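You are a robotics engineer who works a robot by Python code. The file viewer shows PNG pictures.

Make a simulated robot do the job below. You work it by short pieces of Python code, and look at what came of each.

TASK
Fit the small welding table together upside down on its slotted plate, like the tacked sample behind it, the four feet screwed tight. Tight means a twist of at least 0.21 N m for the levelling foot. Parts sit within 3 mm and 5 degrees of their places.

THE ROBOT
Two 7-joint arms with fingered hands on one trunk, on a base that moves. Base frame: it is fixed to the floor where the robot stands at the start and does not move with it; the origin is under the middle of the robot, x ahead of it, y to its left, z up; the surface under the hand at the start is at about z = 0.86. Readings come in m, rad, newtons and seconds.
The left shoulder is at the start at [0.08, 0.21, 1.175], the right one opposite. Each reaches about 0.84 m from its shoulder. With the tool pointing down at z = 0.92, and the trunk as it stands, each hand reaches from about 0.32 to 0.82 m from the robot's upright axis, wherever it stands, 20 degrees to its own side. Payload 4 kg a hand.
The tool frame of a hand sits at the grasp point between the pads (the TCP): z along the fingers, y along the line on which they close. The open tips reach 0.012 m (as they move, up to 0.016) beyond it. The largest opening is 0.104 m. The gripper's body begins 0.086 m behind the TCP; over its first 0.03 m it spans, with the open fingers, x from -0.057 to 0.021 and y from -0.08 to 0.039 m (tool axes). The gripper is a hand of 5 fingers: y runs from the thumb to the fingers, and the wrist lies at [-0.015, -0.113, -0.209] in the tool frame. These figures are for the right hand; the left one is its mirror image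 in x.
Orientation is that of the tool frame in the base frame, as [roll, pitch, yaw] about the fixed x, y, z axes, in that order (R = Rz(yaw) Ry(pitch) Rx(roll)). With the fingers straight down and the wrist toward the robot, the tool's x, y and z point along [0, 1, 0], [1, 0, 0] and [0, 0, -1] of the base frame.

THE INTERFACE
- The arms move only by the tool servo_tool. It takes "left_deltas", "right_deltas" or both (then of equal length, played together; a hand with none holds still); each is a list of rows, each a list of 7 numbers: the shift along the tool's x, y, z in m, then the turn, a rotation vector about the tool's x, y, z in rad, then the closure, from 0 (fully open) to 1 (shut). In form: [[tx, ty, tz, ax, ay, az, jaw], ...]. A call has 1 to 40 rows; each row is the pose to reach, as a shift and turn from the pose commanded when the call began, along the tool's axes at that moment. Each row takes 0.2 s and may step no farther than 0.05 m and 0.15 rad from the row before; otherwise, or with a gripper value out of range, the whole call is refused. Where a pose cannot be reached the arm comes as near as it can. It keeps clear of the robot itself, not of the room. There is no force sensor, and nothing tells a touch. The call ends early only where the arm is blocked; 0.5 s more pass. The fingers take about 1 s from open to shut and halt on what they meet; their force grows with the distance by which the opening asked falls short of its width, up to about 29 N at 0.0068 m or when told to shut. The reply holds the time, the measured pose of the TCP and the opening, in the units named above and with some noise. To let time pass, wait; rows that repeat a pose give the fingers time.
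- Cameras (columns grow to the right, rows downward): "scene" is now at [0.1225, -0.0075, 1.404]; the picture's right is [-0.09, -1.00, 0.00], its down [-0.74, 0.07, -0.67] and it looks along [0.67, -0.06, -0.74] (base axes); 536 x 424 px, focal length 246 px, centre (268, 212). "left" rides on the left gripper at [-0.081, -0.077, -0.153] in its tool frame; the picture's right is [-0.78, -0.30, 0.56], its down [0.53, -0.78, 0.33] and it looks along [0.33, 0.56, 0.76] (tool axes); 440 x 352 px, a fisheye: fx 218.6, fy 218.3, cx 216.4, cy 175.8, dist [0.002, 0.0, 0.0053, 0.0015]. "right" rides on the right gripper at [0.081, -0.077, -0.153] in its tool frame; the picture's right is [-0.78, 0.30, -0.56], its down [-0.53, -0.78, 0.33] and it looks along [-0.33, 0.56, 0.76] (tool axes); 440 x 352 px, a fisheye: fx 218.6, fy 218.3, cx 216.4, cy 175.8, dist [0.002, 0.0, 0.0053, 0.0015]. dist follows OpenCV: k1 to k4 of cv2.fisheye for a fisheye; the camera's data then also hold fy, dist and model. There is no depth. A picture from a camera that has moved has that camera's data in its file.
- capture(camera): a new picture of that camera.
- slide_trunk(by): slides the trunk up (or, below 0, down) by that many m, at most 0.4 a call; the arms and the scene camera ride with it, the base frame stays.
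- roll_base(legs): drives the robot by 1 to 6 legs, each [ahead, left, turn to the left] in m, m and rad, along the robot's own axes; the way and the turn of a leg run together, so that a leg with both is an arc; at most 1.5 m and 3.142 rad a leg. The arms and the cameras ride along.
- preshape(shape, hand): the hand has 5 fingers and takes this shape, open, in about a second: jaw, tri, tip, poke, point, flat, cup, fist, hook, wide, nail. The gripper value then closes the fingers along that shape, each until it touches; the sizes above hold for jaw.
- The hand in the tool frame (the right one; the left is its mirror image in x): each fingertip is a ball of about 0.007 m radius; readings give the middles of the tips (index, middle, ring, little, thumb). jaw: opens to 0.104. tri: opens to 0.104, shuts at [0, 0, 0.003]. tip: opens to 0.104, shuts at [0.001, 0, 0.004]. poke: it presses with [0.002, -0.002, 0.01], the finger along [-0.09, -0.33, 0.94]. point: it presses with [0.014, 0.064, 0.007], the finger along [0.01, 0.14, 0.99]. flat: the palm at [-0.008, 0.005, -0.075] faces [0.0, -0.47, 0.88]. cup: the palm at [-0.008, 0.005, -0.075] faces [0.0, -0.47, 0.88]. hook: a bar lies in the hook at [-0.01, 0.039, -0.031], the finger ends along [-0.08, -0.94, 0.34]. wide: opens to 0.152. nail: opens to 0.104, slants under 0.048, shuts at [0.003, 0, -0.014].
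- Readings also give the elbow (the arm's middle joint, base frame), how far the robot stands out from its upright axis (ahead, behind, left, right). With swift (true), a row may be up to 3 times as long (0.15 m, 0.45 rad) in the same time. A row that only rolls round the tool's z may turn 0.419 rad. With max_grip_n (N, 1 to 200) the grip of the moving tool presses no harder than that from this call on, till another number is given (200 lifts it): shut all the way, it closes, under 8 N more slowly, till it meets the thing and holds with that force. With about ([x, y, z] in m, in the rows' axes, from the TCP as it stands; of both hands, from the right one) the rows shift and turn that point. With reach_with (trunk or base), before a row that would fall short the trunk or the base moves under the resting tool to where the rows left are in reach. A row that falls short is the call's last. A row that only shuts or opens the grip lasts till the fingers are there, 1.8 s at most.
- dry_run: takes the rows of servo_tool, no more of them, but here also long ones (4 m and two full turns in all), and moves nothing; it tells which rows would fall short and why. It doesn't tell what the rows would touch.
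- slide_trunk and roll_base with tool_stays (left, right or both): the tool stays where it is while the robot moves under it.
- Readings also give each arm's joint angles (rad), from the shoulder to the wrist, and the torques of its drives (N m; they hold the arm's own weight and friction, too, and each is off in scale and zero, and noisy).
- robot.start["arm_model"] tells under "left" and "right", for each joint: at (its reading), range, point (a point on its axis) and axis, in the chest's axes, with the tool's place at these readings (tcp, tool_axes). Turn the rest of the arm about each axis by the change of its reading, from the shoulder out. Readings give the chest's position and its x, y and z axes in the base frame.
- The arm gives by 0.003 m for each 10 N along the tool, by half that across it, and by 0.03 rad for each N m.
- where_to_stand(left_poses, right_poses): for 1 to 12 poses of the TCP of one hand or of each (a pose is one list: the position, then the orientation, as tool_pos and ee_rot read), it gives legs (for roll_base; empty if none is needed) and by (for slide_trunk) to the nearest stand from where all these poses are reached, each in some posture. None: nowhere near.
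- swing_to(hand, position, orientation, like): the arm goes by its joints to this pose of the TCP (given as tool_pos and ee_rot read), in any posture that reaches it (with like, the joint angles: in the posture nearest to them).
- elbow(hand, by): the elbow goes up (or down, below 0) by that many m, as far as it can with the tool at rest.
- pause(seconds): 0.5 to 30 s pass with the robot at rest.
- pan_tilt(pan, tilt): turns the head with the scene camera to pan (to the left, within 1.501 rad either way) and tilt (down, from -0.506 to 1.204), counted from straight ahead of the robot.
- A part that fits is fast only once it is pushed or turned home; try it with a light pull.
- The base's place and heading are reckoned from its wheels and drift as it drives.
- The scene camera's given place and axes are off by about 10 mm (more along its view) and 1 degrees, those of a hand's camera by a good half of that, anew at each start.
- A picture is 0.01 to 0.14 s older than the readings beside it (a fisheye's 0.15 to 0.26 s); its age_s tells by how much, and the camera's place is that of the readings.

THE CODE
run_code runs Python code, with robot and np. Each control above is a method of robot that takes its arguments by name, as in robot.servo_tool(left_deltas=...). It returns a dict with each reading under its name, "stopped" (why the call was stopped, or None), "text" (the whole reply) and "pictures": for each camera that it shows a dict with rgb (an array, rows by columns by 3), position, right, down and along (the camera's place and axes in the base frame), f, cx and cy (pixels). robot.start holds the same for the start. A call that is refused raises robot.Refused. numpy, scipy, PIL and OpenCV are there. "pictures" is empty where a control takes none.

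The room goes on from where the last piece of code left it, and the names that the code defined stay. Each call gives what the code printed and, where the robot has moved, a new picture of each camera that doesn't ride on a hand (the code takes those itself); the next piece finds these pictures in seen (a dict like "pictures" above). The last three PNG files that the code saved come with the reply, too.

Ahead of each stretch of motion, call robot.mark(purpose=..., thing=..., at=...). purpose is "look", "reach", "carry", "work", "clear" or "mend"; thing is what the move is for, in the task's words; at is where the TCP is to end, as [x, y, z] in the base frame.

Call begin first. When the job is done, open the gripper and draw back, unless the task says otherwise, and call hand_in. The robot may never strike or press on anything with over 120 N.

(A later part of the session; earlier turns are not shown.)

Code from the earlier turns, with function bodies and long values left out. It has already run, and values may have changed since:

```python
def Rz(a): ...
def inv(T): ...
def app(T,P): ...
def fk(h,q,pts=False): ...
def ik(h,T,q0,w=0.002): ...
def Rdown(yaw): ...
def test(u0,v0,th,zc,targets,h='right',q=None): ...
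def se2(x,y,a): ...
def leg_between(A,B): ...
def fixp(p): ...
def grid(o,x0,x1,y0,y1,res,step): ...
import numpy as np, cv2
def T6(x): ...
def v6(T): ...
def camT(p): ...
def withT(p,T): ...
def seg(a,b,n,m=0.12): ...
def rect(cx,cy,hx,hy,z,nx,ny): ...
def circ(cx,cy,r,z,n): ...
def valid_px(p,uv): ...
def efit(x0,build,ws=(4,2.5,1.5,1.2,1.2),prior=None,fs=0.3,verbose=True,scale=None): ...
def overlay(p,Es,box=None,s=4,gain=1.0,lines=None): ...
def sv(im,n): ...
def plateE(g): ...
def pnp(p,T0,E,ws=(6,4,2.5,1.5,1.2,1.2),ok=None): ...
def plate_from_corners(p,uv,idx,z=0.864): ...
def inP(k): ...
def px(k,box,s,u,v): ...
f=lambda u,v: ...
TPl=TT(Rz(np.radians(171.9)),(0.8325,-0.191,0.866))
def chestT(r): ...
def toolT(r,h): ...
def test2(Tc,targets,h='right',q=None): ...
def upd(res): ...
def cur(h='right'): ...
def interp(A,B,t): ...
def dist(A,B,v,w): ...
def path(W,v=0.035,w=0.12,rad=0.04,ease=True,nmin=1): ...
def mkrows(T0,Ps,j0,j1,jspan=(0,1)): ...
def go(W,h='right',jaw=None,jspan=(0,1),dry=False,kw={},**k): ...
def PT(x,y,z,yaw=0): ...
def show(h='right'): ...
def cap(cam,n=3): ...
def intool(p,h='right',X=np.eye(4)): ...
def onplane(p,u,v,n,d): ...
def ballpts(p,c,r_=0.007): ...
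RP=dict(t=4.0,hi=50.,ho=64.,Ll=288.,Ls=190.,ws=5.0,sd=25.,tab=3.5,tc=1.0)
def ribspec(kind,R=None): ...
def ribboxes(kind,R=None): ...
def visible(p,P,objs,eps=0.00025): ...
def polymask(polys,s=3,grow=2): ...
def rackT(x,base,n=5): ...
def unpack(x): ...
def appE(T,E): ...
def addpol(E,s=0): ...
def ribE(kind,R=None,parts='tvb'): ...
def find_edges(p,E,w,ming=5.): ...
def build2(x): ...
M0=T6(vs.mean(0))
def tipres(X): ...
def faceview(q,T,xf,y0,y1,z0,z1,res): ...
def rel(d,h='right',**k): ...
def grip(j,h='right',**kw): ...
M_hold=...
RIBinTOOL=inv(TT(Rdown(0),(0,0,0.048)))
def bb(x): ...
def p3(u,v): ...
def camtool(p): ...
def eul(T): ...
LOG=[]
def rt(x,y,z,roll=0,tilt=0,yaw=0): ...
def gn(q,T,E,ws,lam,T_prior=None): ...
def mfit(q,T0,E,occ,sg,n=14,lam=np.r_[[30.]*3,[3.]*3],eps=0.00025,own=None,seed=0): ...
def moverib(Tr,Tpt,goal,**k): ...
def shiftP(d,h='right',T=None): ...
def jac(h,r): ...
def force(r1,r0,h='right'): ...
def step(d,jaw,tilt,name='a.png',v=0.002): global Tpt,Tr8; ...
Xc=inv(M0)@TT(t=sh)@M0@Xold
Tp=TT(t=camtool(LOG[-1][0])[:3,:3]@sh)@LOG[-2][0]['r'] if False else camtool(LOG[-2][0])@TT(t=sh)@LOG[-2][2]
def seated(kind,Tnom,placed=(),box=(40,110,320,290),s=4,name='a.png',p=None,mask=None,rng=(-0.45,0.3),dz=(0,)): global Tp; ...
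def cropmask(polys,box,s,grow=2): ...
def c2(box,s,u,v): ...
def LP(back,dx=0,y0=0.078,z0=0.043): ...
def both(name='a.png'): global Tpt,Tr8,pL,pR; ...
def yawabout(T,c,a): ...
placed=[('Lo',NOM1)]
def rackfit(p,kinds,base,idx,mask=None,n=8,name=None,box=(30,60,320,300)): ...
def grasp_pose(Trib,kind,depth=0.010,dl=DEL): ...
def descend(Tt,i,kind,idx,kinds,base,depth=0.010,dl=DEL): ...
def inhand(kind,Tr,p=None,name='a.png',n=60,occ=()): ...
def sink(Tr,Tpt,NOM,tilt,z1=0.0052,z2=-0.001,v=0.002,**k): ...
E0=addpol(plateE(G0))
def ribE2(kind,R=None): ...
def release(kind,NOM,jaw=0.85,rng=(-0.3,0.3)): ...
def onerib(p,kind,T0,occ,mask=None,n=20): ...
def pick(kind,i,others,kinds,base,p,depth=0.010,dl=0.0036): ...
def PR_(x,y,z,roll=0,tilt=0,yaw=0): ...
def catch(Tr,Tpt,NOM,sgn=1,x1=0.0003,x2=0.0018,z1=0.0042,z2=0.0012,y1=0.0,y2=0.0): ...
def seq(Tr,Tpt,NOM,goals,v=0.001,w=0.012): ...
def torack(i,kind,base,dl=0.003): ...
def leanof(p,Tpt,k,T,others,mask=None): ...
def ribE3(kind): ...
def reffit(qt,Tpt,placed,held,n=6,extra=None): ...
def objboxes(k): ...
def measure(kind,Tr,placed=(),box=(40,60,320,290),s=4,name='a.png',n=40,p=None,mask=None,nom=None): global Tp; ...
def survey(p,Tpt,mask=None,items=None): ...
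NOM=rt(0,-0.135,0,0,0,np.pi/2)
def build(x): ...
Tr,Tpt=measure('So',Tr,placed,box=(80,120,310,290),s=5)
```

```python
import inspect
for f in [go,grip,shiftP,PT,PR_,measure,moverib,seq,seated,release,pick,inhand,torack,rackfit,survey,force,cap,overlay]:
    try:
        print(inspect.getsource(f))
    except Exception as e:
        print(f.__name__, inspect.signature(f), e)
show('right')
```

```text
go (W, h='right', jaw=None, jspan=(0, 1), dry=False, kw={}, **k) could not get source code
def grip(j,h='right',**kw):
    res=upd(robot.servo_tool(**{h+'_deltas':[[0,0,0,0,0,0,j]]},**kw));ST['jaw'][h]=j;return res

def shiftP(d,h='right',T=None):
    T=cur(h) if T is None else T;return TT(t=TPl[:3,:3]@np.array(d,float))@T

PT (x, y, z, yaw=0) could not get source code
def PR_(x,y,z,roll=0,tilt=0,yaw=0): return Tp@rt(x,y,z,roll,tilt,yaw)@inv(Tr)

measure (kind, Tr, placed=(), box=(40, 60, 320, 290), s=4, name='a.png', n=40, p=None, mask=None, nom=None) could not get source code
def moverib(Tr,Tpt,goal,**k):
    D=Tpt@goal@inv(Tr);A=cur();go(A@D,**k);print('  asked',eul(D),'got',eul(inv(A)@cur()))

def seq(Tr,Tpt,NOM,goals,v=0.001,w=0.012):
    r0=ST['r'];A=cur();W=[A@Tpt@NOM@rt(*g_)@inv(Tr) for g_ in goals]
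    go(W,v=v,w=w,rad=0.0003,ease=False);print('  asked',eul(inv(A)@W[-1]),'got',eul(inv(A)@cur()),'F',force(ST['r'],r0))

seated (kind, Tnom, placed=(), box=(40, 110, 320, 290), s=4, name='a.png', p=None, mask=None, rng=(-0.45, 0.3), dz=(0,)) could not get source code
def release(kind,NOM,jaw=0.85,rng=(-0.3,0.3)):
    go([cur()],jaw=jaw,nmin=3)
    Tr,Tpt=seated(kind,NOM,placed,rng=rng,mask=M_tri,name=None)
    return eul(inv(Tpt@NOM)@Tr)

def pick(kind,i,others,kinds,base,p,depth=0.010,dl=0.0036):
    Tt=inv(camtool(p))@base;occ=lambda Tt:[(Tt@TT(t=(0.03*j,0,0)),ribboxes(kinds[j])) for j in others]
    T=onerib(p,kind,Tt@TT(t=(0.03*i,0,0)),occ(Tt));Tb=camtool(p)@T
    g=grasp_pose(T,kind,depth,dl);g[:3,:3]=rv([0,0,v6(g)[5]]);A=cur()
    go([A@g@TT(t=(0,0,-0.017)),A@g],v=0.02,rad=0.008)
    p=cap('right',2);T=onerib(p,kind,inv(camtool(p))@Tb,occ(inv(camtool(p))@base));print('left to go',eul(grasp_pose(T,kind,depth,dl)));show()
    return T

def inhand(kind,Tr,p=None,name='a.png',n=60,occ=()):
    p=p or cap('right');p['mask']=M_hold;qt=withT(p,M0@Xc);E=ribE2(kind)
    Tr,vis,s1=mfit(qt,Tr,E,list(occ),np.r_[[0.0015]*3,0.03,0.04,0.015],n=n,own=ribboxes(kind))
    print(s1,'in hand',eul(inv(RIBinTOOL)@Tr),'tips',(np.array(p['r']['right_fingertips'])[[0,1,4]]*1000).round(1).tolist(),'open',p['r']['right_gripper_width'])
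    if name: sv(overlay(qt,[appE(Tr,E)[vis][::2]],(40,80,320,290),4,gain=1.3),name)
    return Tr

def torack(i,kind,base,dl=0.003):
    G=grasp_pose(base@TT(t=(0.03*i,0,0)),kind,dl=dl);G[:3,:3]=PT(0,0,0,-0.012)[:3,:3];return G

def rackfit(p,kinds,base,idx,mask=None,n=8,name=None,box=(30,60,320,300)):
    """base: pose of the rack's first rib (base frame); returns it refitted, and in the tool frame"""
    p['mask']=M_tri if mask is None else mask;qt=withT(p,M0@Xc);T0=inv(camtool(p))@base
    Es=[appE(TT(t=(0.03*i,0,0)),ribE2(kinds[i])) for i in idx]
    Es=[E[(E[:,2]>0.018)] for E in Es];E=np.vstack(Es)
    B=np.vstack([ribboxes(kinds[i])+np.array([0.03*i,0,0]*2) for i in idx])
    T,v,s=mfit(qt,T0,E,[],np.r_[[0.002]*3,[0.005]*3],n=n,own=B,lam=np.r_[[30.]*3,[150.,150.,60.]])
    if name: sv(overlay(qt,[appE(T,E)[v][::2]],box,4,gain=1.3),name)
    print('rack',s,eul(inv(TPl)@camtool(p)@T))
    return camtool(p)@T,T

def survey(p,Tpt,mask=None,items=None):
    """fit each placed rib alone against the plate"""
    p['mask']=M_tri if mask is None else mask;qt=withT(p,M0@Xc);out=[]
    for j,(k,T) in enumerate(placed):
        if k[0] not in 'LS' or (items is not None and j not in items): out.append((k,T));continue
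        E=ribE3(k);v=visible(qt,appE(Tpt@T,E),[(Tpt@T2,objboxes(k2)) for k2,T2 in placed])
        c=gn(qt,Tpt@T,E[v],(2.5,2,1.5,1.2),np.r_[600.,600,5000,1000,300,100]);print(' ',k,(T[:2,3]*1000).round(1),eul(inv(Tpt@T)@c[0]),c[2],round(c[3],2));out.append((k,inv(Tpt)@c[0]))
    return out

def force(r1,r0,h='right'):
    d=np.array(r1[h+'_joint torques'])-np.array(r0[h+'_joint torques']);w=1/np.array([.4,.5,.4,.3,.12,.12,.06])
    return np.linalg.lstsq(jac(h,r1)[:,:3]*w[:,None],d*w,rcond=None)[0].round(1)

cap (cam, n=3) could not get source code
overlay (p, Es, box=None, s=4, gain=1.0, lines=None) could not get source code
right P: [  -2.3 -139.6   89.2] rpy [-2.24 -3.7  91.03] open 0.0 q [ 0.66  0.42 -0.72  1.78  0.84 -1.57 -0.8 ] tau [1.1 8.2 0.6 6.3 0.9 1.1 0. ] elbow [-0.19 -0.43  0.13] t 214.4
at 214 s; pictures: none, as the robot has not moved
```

```python
Tr,Tpt=measure('So',Tr,placed,name='a.png')
p=cap('right',3);sv(p['rgb'],'b.png') if False else None
from PIL import Image
Image.fromarray(np.asarray(p['rgb']).astype(np.uint8)).resize((1320,1056),Image.LANCZOS).save('b.png')
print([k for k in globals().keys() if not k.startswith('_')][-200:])
```

```text
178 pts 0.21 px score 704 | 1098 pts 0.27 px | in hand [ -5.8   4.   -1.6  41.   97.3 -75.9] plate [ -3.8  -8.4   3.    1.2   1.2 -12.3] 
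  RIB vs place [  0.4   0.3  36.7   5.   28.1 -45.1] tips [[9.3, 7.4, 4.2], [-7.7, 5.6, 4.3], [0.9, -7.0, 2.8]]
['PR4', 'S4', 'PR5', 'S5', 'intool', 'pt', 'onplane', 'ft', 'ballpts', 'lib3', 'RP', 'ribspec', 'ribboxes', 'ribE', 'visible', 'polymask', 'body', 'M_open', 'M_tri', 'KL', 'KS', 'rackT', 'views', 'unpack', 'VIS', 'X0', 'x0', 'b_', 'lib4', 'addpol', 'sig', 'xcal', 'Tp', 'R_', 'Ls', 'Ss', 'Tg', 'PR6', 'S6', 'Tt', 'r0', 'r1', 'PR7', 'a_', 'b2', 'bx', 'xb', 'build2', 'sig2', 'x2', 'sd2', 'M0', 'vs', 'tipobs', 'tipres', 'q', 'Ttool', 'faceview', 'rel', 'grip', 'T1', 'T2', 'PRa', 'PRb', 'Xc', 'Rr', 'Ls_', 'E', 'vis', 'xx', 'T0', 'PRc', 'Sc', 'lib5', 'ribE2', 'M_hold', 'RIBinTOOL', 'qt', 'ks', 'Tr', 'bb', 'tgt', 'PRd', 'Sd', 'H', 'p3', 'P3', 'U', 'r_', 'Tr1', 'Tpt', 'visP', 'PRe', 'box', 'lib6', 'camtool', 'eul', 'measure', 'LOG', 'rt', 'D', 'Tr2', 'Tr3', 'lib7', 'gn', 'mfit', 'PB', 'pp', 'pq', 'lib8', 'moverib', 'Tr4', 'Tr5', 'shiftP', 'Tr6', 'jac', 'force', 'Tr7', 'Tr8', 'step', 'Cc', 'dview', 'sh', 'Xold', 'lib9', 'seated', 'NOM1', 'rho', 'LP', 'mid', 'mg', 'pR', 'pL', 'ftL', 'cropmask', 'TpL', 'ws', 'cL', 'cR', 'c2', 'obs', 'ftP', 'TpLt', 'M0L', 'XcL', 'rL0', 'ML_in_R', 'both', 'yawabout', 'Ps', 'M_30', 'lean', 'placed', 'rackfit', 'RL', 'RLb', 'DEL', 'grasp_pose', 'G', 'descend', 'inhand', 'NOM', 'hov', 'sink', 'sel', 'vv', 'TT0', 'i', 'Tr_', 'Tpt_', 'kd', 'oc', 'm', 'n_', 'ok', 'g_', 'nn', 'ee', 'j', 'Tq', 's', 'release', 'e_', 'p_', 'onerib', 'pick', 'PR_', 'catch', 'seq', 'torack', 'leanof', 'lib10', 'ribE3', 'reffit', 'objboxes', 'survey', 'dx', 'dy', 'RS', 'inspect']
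at 214 s; pictures: a.png, b.png
```

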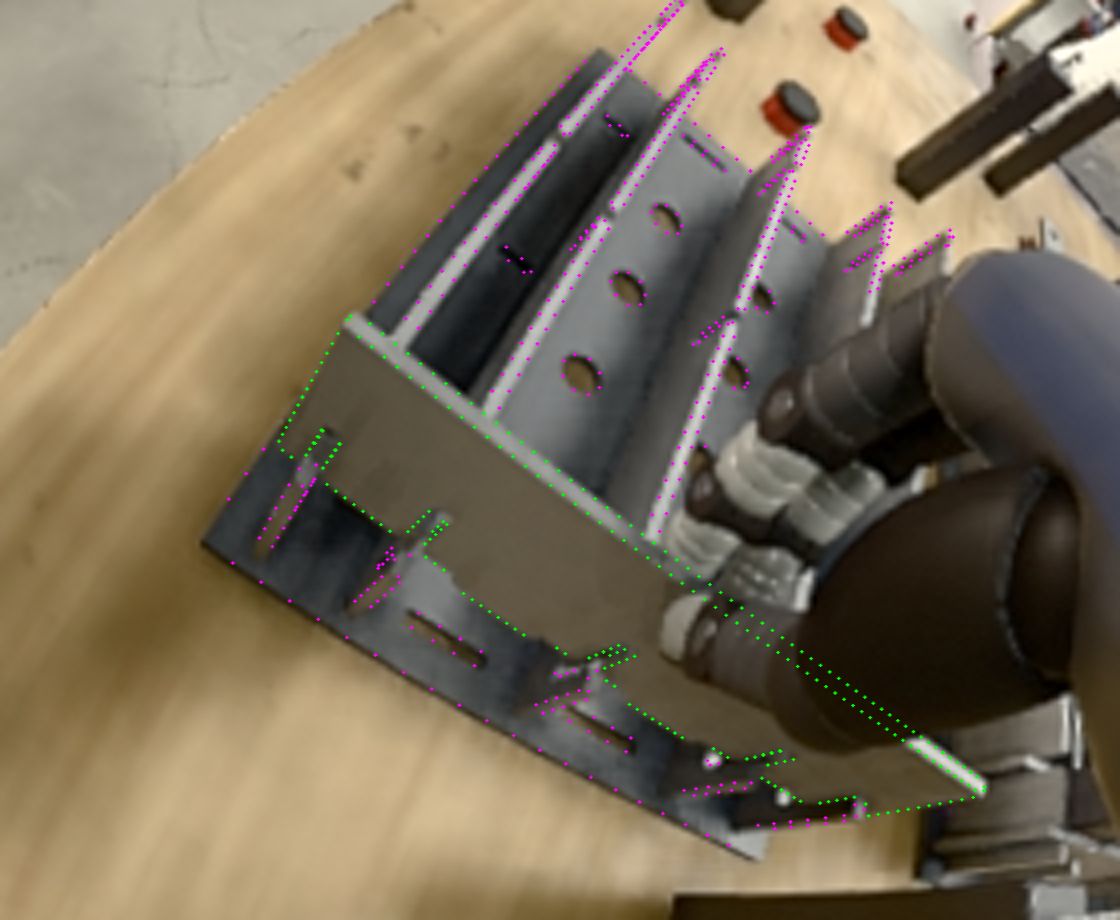

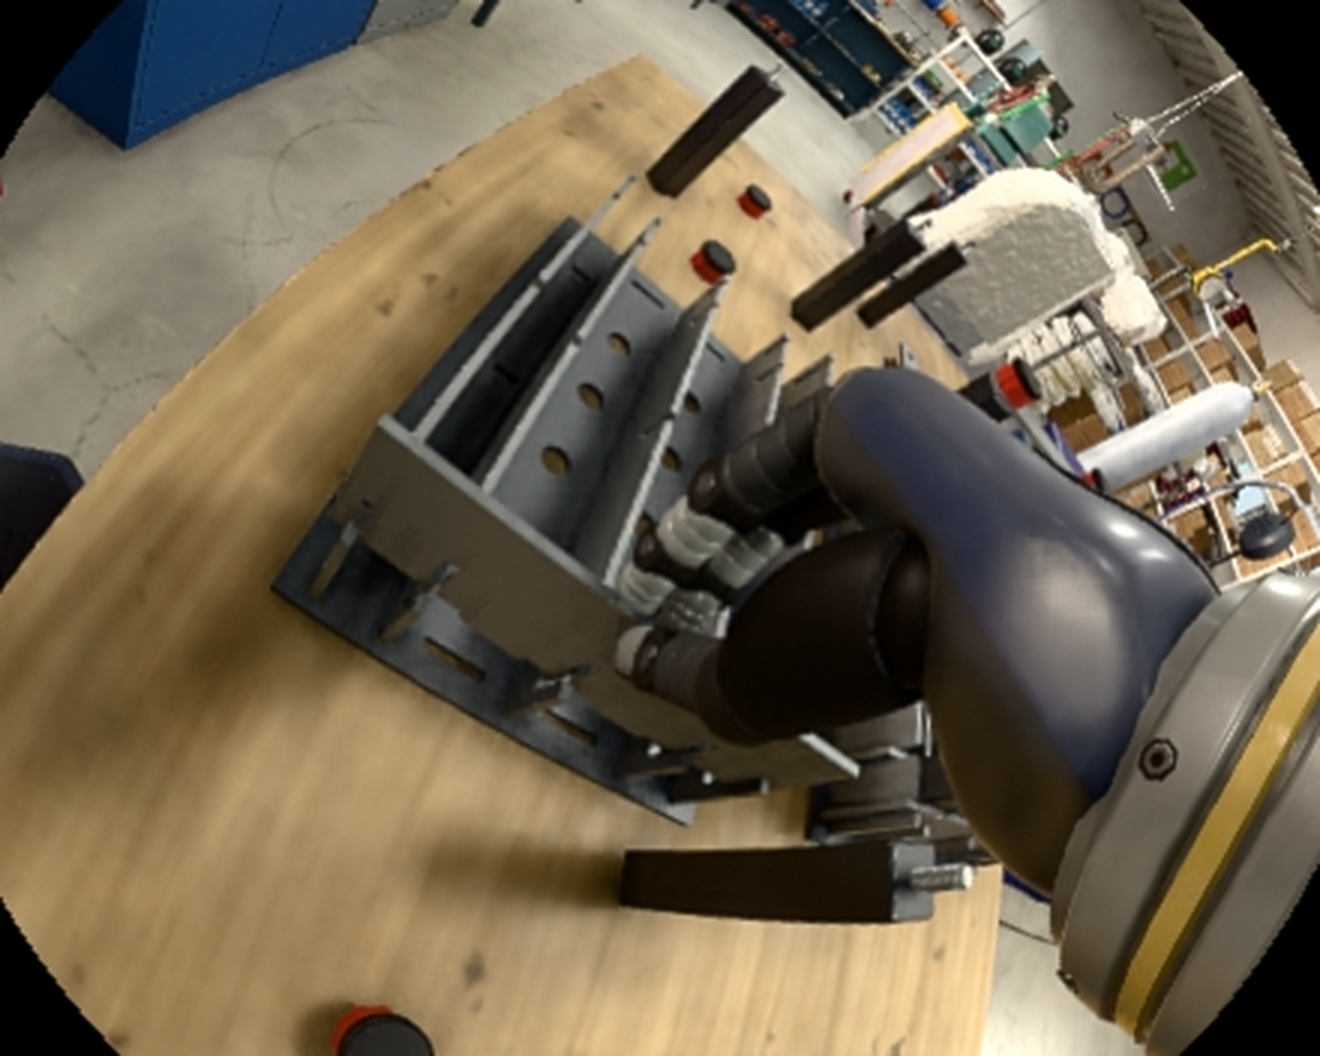

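```python
print(type(LOG),len(LOG))
for L in LOG[-7:]:
    if isinstance(L,(tuple,list)):
        print([type(x).__name__+str(getattr(x,'shape','')) for x in L])
    else: print(type(L), getattr(L,'keys',lambda:0)())
import dis
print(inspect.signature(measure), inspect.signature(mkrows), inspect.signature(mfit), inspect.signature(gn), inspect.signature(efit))
for nme in ['lib3','lib4','lib5','lib6','lib7','lib8','lib9','lib10']:
    v=globals()[nme]; print(nme,type(v),len(v))
```

```text
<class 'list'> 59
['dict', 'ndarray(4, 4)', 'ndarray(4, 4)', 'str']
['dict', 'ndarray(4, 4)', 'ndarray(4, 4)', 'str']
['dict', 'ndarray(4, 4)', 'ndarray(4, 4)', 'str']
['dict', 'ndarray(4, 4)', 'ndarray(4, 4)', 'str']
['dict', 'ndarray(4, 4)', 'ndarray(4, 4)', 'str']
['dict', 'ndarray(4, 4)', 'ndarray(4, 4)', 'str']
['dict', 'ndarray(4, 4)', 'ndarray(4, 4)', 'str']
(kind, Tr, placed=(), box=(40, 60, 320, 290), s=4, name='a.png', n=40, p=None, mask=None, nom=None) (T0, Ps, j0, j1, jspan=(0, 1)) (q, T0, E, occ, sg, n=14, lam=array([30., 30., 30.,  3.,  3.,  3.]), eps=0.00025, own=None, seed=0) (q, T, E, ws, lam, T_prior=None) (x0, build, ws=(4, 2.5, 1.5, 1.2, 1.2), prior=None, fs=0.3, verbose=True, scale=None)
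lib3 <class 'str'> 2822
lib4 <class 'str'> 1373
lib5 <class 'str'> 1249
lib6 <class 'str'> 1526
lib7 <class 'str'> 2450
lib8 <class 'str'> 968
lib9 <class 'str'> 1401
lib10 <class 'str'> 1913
at 214 s; pictures: none, as the robot has not moved
```

```python
for nme in ['lib3','lib4','lib5','lib6','lib7','lib8','lib9','lib10']:
    print('#####',nme);print(globals()[nme])
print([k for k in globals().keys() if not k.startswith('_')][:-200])
for p_,Tr_,Tpt_,k_ in LOG[-9:]:
    print(k_,round(p_['r']['time'],1) if 'time' in p_['r'] else '', 'tool',eul(inv(Tpt_@NOM)@inv(RIBinTOOL)@RIBinTOOL@RIBinTOOL),'inhand',eul(inv(RIBinTOOL)@Tr_),'rib',eul(inv(Tpt_@NOM)@Tr_))
```

```text
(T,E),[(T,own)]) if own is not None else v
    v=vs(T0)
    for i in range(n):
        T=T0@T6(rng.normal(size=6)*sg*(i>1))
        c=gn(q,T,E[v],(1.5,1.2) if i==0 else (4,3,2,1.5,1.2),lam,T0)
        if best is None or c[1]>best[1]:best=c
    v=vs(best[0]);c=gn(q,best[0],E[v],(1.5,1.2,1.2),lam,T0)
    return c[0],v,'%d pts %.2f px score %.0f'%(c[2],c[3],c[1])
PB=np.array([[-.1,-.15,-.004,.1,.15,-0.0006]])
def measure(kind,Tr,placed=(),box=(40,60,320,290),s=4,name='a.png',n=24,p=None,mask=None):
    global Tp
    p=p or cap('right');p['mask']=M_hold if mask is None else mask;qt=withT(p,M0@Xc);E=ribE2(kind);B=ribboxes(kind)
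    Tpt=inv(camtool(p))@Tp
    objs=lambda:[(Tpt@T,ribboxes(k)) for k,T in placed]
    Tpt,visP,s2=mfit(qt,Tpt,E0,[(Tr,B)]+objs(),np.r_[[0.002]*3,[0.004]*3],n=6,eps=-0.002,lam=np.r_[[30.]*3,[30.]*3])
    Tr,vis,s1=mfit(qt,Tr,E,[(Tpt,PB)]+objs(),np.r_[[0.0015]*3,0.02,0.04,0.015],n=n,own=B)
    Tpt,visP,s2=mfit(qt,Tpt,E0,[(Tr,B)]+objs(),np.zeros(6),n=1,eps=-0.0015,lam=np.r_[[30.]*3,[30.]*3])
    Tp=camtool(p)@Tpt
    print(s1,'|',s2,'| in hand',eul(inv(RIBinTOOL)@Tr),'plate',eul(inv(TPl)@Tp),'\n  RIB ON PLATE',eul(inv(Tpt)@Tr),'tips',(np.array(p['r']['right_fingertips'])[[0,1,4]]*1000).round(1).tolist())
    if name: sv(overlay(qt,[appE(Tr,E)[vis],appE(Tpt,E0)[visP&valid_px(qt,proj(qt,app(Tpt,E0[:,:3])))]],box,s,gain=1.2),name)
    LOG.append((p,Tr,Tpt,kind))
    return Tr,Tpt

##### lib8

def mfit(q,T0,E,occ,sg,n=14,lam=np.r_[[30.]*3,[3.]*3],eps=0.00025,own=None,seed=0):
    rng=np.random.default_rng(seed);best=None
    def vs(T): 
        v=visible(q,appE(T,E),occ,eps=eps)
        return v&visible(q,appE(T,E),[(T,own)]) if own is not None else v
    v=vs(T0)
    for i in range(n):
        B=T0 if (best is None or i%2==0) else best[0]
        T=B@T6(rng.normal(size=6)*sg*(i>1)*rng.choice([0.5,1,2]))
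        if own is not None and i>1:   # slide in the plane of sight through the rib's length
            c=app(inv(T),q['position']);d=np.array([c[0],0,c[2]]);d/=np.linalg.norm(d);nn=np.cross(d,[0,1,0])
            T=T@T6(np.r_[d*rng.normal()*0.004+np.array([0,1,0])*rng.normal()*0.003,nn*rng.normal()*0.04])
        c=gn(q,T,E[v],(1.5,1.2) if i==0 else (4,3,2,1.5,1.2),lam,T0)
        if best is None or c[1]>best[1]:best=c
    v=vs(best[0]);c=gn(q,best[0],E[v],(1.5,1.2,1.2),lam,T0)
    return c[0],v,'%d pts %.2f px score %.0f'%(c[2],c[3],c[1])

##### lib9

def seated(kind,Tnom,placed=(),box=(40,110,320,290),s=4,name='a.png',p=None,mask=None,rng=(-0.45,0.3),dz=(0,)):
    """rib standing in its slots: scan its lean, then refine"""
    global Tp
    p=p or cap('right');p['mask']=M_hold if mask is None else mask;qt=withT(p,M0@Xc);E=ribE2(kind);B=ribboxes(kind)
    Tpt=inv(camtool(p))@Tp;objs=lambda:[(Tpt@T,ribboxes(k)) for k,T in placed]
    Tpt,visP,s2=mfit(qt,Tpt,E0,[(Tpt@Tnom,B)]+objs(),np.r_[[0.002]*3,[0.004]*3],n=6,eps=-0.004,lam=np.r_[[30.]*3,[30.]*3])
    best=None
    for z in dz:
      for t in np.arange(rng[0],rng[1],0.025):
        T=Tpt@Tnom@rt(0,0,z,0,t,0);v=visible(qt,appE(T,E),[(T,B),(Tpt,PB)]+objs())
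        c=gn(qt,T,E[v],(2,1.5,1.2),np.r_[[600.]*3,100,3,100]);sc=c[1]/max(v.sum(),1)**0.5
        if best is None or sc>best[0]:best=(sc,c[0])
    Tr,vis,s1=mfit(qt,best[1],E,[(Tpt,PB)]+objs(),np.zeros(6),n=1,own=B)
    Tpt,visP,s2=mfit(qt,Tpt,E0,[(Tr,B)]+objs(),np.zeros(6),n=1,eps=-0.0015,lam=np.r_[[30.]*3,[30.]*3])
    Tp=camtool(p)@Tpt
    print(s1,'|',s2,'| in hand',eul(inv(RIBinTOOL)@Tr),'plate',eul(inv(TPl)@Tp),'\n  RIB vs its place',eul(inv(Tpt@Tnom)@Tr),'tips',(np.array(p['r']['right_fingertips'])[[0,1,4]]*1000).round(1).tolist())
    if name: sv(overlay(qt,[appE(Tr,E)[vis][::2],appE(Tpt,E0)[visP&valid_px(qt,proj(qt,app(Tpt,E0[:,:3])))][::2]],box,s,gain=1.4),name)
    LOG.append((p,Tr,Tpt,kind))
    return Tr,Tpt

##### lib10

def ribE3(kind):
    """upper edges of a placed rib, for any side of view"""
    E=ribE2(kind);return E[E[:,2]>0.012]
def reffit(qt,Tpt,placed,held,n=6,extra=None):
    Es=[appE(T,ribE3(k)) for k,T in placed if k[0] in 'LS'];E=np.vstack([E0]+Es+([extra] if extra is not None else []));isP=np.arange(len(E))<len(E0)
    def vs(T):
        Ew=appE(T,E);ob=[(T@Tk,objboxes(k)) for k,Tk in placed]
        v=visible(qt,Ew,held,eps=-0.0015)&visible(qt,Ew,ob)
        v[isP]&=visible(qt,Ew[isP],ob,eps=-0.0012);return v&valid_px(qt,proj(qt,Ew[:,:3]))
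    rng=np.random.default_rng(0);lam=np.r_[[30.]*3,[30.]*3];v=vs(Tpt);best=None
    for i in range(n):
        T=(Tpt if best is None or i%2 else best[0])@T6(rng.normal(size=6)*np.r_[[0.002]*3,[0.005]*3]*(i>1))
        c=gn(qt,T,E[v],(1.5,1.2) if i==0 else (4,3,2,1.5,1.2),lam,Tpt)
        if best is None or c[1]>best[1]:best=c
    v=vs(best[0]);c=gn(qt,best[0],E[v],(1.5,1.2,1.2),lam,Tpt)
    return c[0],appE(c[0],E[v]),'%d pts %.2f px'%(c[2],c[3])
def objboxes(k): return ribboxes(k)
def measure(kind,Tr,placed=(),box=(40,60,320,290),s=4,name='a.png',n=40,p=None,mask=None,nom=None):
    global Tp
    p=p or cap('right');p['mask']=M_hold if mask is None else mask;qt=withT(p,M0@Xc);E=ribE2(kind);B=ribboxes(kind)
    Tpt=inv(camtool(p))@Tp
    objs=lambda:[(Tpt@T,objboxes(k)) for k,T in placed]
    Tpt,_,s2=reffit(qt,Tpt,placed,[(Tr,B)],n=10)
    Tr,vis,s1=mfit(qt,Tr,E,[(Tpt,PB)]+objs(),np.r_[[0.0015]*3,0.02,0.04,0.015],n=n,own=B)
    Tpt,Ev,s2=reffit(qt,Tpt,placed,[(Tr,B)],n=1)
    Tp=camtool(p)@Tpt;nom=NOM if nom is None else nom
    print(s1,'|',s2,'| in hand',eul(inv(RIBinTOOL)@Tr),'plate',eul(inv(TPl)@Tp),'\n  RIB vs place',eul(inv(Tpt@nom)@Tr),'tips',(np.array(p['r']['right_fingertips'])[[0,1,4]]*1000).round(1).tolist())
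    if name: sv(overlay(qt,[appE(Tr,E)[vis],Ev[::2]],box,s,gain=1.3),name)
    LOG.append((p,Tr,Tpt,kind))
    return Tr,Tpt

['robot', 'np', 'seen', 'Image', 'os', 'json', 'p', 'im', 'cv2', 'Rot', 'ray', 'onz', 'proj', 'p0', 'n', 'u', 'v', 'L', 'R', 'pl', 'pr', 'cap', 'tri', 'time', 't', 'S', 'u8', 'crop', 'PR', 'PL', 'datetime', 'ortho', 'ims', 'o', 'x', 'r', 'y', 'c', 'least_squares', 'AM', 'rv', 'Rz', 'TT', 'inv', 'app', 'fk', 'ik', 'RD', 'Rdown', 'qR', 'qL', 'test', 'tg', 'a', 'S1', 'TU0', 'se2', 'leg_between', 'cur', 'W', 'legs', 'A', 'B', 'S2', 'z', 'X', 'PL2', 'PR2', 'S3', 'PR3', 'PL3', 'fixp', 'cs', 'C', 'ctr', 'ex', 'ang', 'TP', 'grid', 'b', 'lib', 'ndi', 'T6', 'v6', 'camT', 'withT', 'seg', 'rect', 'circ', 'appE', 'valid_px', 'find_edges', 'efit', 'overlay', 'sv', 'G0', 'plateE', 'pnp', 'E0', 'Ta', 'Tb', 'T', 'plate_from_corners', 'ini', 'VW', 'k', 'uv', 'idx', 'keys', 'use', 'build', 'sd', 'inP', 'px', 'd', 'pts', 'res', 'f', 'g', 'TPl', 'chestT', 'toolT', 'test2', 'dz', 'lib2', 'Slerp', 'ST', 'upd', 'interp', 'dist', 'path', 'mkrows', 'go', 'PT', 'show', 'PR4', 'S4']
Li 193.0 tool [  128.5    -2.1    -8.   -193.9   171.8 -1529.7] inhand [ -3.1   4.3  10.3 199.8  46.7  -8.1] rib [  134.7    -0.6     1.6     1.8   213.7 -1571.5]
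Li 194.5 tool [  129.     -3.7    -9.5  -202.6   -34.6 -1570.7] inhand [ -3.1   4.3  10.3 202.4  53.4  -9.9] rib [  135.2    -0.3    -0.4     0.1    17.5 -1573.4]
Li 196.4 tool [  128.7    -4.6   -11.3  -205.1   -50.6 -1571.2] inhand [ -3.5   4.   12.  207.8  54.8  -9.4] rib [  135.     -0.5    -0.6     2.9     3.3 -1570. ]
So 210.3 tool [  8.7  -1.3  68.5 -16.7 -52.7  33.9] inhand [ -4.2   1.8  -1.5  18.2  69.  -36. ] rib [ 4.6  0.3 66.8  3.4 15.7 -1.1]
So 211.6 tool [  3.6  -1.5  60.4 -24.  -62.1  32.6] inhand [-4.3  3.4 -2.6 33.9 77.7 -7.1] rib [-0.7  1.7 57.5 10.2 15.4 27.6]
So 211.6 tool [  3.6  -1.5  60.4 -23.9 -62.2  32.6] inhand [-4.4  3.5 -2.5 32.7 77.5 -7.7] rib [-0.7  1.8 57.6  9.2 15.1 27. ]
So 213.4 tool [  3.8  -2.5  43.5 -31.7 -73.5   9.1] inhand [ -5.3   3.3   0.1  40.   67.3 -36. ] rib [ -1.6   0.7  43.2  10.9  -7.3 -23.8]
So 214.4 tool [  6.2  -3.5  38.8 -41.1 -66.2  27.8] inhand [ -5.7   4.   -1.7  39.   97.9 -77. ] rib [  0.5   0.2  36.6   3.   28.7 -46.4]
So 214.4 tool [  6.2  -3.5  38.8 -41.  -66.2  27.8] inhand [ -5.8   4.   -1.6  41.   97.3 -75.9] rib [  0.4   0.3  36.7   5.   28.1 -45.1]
at 214 s; pictures: none, as the robot has not moved
```

```python
p=cap('right',8);p['mask']=M_hold;qt=withT(p,M0@Xc)
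box=(190,220,300,290)
im=overlay(qt,[],box,12,gain=2.2);sv(im,'a.png')
# stub tops
pts=[]
for k,T in placed:
    h=0.056 if k=='Lo' else 0.044
    x=T[0,3]
    pts.append(np.array([[x+dx,y,h] for dx in(-.002,.002) for y in np.arange(-0.148,-0.1372,0.0008)]))
pts=app(Tpt,np.vstack(pts))
E=appE(Tr,ribE2('So'))
im=overlay(qt,[E,np.c_[pts,np.zeros((len(pts),3))]],box,12,gain=2.2);sv(im,'b.png')
print(RP);print(ribboxes('So')*1000);print(ribboxes('Lo')*1000)
```

```text
{'t': 3.95, 'hi': 44.2, 'ho': 55.9, 'Ll': 289.7, 'Ls': 189.6, 'ws': 5.0, 'sd': 22.05, 'tab': 3.7, 'tc': 0.8, 'ch': 1.28}
[[ -1.975 -94.8     0.      1.975 -87.5    55.9  ]
 [ -1.975 -82.5     0.      1.975 -57.5    55.9  ]
 [ -1.975 -52.5     0.      1.975  -2.5    55.9  ]
 [ -1.975   2.5     0.      1.975  52.5    55.9  ]
 [ -1.975  57.5     0.      1.975  82.5    55.9  ]
 [ -1.975  87.5     0.      1.975  94.8    55.9  ]
 [ -1.975 -94.8    22.05    1.975  94.8    55.9  ]
 [ -1.975 -40.5    -3.7     1.975 -14.5     1.   ]
 [ -1.975  14.5    -3.7     1.975  40.5     1.   ]]
[[  -1.975 -144.85     0.       1.975 -137.5     55.9  ]
 [  -1.975 -132.5      0.       1.975 -107.5     55.9  ]
 [  -1.975 -102.5      0.       1.975   -2.5     55.9  ]
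 [  -1.975    2.5      0.       1.975  102.5     55.9  ]
 [  -1.975  107.5      0.       1.975  132.5     55.9  ]
 [  -1.975  137.5      0.       1.975  144.85    55.9  ]
 [  -1.975 -144.85     0.       1.975  144.85    22.05 ]
 [  -1.975  -70.05    -3.7      1.975  -33.95     1.   ]
 [  -1.975   33.95    -3.7      1.975   70.05     1.   ]]
at 214 s; pictures: a.png, b.png
```

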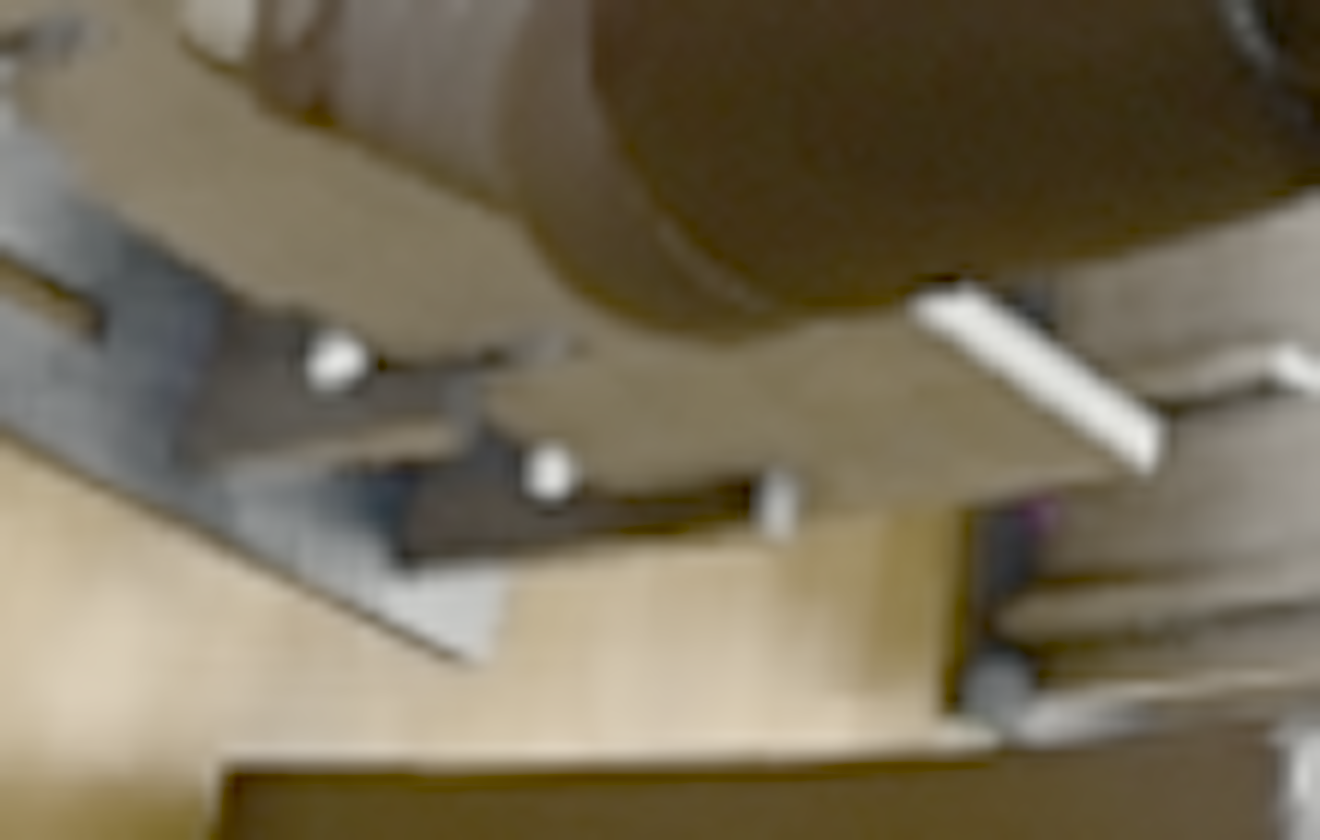

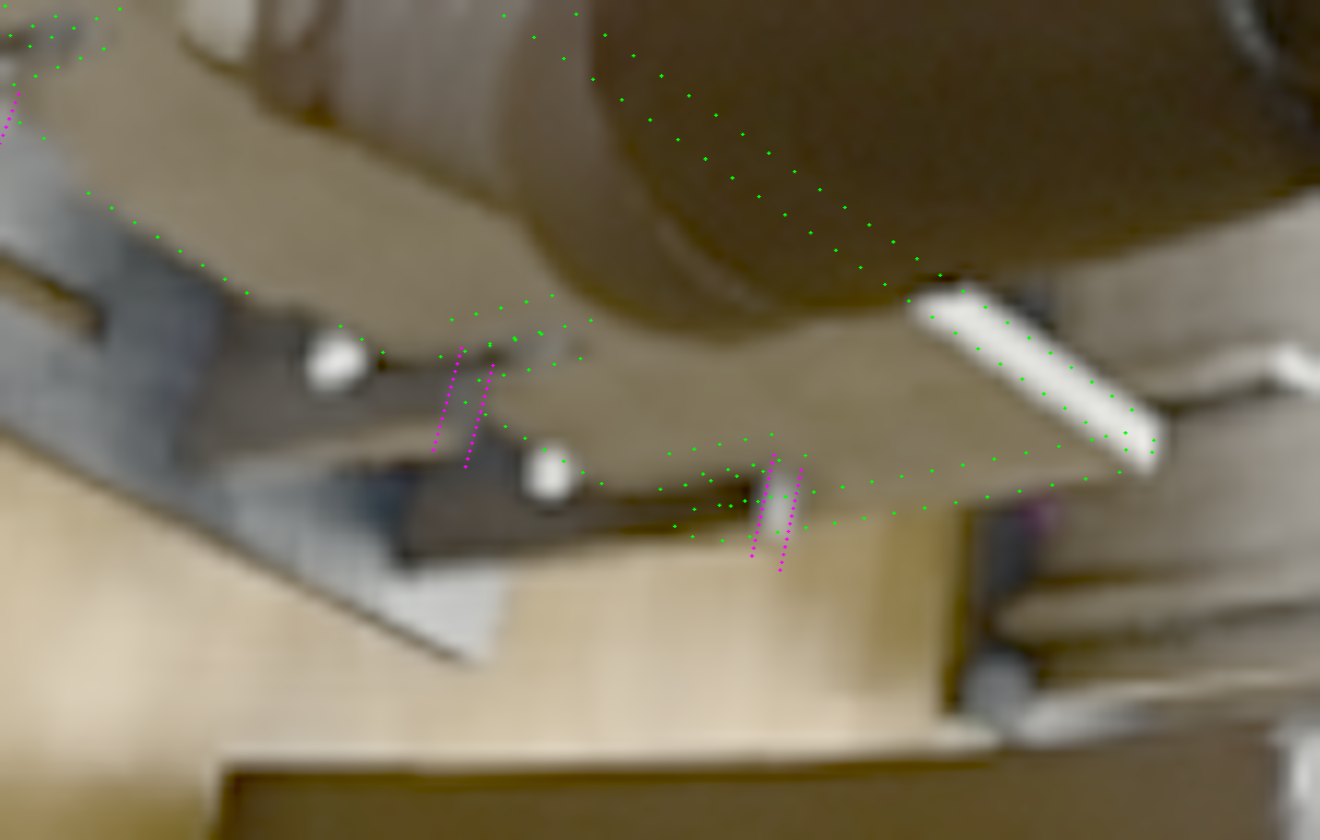

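```python
robot.mark(purpose='carry',thing='tall cross rib',at=list(map(float,app(Tp,np.array([0,-0.135,0.052])))))
seq(Tr,Tpt,NOM,[(0,0,0.040,0,0.02,0.010),(0,0,0.036,0,0.02,-0.02)],v=0.002,w=0.03)
Tr,Tpt=measure('So',Tr,placed,name='a.png')
```

```text
asked [  0.1  -0.8   0.6  -8.8  -4.  -25.1] got [ -0.1  -0.4   0.4  -9.2   1.  -31. ] F [-0.8  0.2 -0.1]
191 pts 0.22 px score 743 | 1053 pts 0.30 px | in hand [ -6.    3.8  -1.5  38.   98.8 -78.7] plate [ -2.1  -6.7   3.4   1.4   2.1 -14.2] 
  RIB vs place [  0.4   0.4  35.7   2.   25.3 -15. ] tips [[9.3, 7.4, 4.2], [-7.7, 5.6, 4.3], [0.9, -7.7, 2.5]]
at 216 s; pictures: scene, a.png
```

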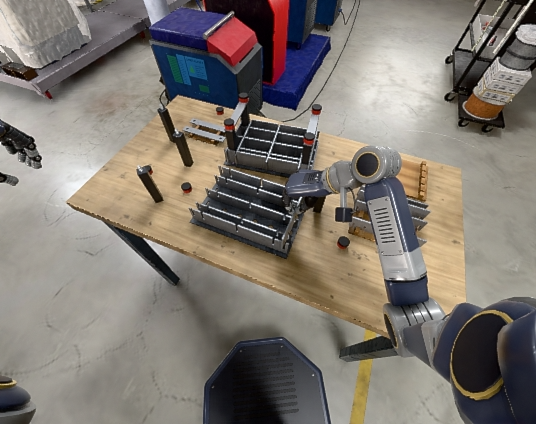

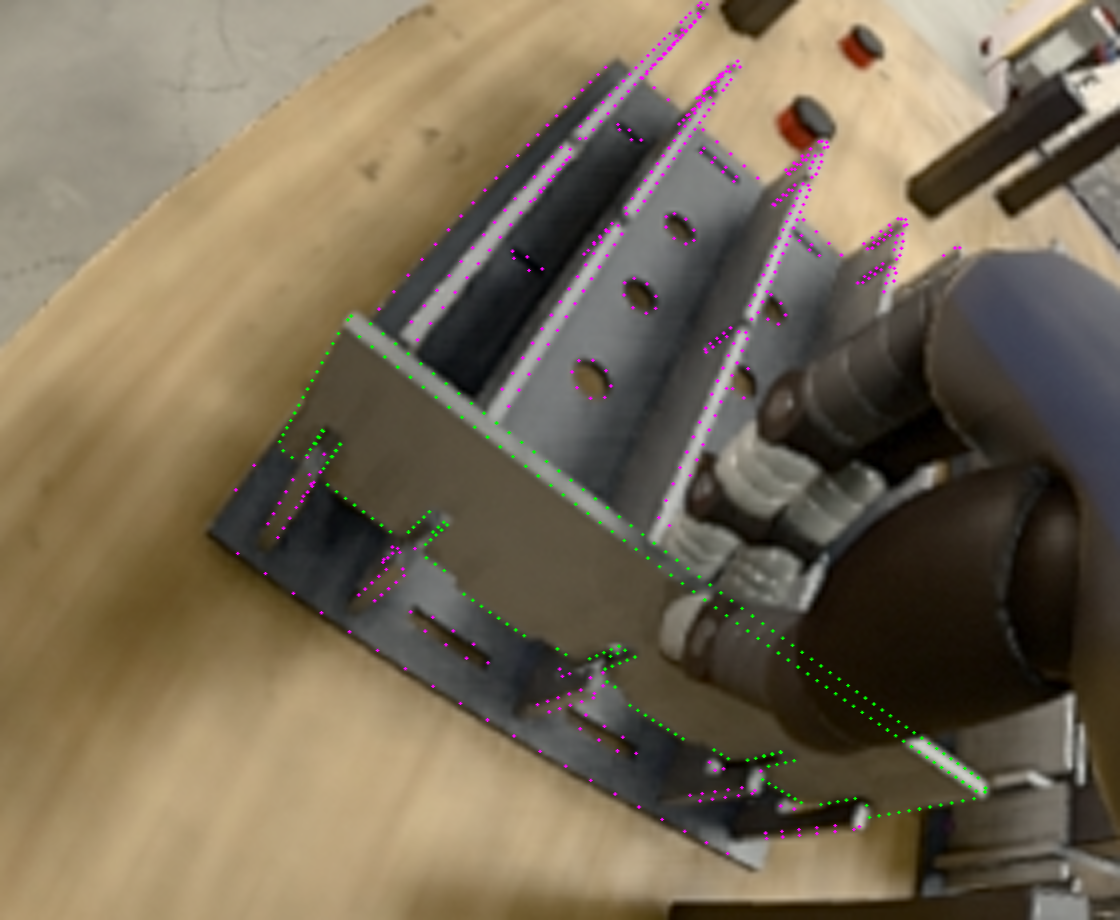

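```python
seq(Tr,Tpt,NOM,[(-0.0003,0,0.0355,0,0.015,0.002),(-0.0003,0,0.031,0,0.01,0.002),(0,0,0.027,0,0.005,0.002)],v=0.002,w=0.02)
Tr,Tpt=measure('So',Tr,placed,name='a.png')
```

```text
asked [  0.2  -2.    8.6 -20.8  -2.4 -16.3] got [ -1.7  -3.    6.6 -23.2 -10.5  -7. ] F [-4.5 -1.6 -5.5]
178 pts 0.17 px score 742 | 1018 pts 0.41 px | in hand [ -4.8   6.6  -1.1 100.2  88.8 -91.1] plate [ -3.   -6.1   1.    7.    2.5 -13.3] 
  RIB vs place [ -0.2   1.2  32.9  55.4  -4.2 -16.1] tips [[9.3, 7.4, 4.2], [-7.7, 5.6, 4.3], [0.0, -7.6, 2.0]]
at 217 s; pictures: scene, a.png
```

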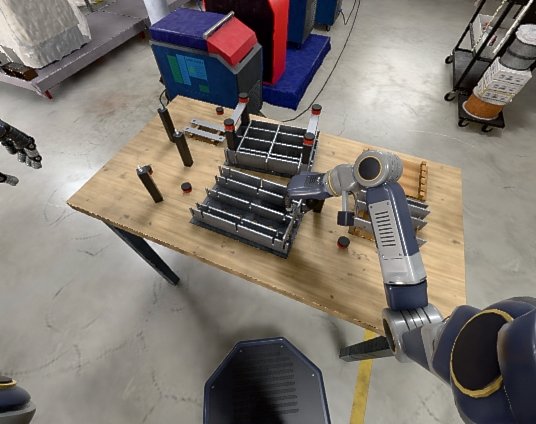

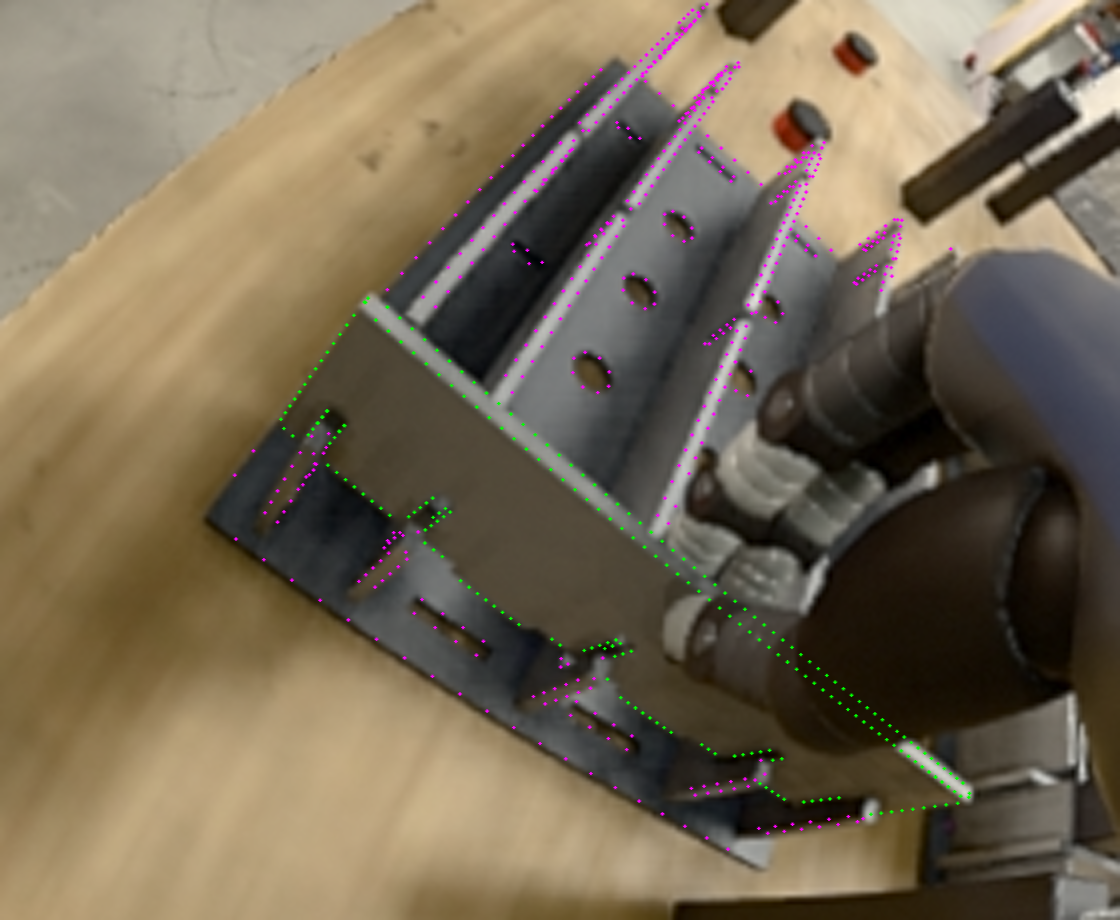

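```python
p=cap('right',8);p['mask']=M_hold;qt=withT(p,M0@Xc)
Tq,v_,s_=mfit(qt,Tpt,E0,[(Tr,ribboxes('So'))]+[(Tpt@T,ribboxes(k)) for k,T in placed],np.r_[[0.002]*3,[0.004]*3],n=8,eps=-0.002,lam=np.r_[[30.]*3,[30.]*3])
print(s_,eul(inv(TPl)@camtool(p)@Tq),'rib',eul(inv(Tq@NOM)@Tr))
for k,T in placed:
    E=ribE3(k);v=visible(qt,appE(Tq@T,E),[(Tq@T2,objboxes(k2)) for k2,T2 in placed]+[(Tr,ribboxes('So'))])
    c=gn(qt,Tq@T,E[v],(3,2.5,2,1.5,1.2),np.r_[600.,600,600,100,3,100]);print(' ',k,(T[:2,3]*1000).round(1),eul(inv(Tq@T)@c[0]),c[2],round(c[3],2))
box=(80,120,170,220)
sv(overlay(qt,[],box,11,gain=2.0),'a.png')
Es=[appE(Tq@T,ribE2(k)) for k,T in placed];E=np.vstack(Es);v=visible(qt,E,[(Tq@T2,objboxes(k2)) for k2,T2 in placed]+[(Tr,ribboxes('So'))])
E2=appE(Tr,ribE2('So'));v2=visible(qt,E2,[(Tr,ribboxes('So'))])
sv(overlay(qt,[E2[v2],E[v]],box,11,gain=2.0),'b.png')
```

```text
233 pts 0.16 px score 1032 [ -2.7  -6.8   1.8   2.8   7.  -12.9] rib [  0.3   1.6  31.4  51.   -8.5 -16.2]
  Lo [-84.9  -0.4] [-0.1 -0.   0.5 -0.5 -3.9 -5.6] 230 0.38
  Li [55.2 -0.4] [  0.5  -0.4  -0.1  -1.6 -17.6   0. ] 104 0.37
  Lo [85.3  0.2] [-0.1  0.   0.1 -0.1 13.7  1. ] 30 0.32
  Li [-55.4  -0.4] [  2.9   0.2   0.2  -0.6 -79.9   0.8] 241 0.29
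  Li [0.4 0. ] [ -0.3  -0.    0.3   1.3 -24.2   2.3] 237 0.27
at 217 s; pictures: a.png, b.png
```

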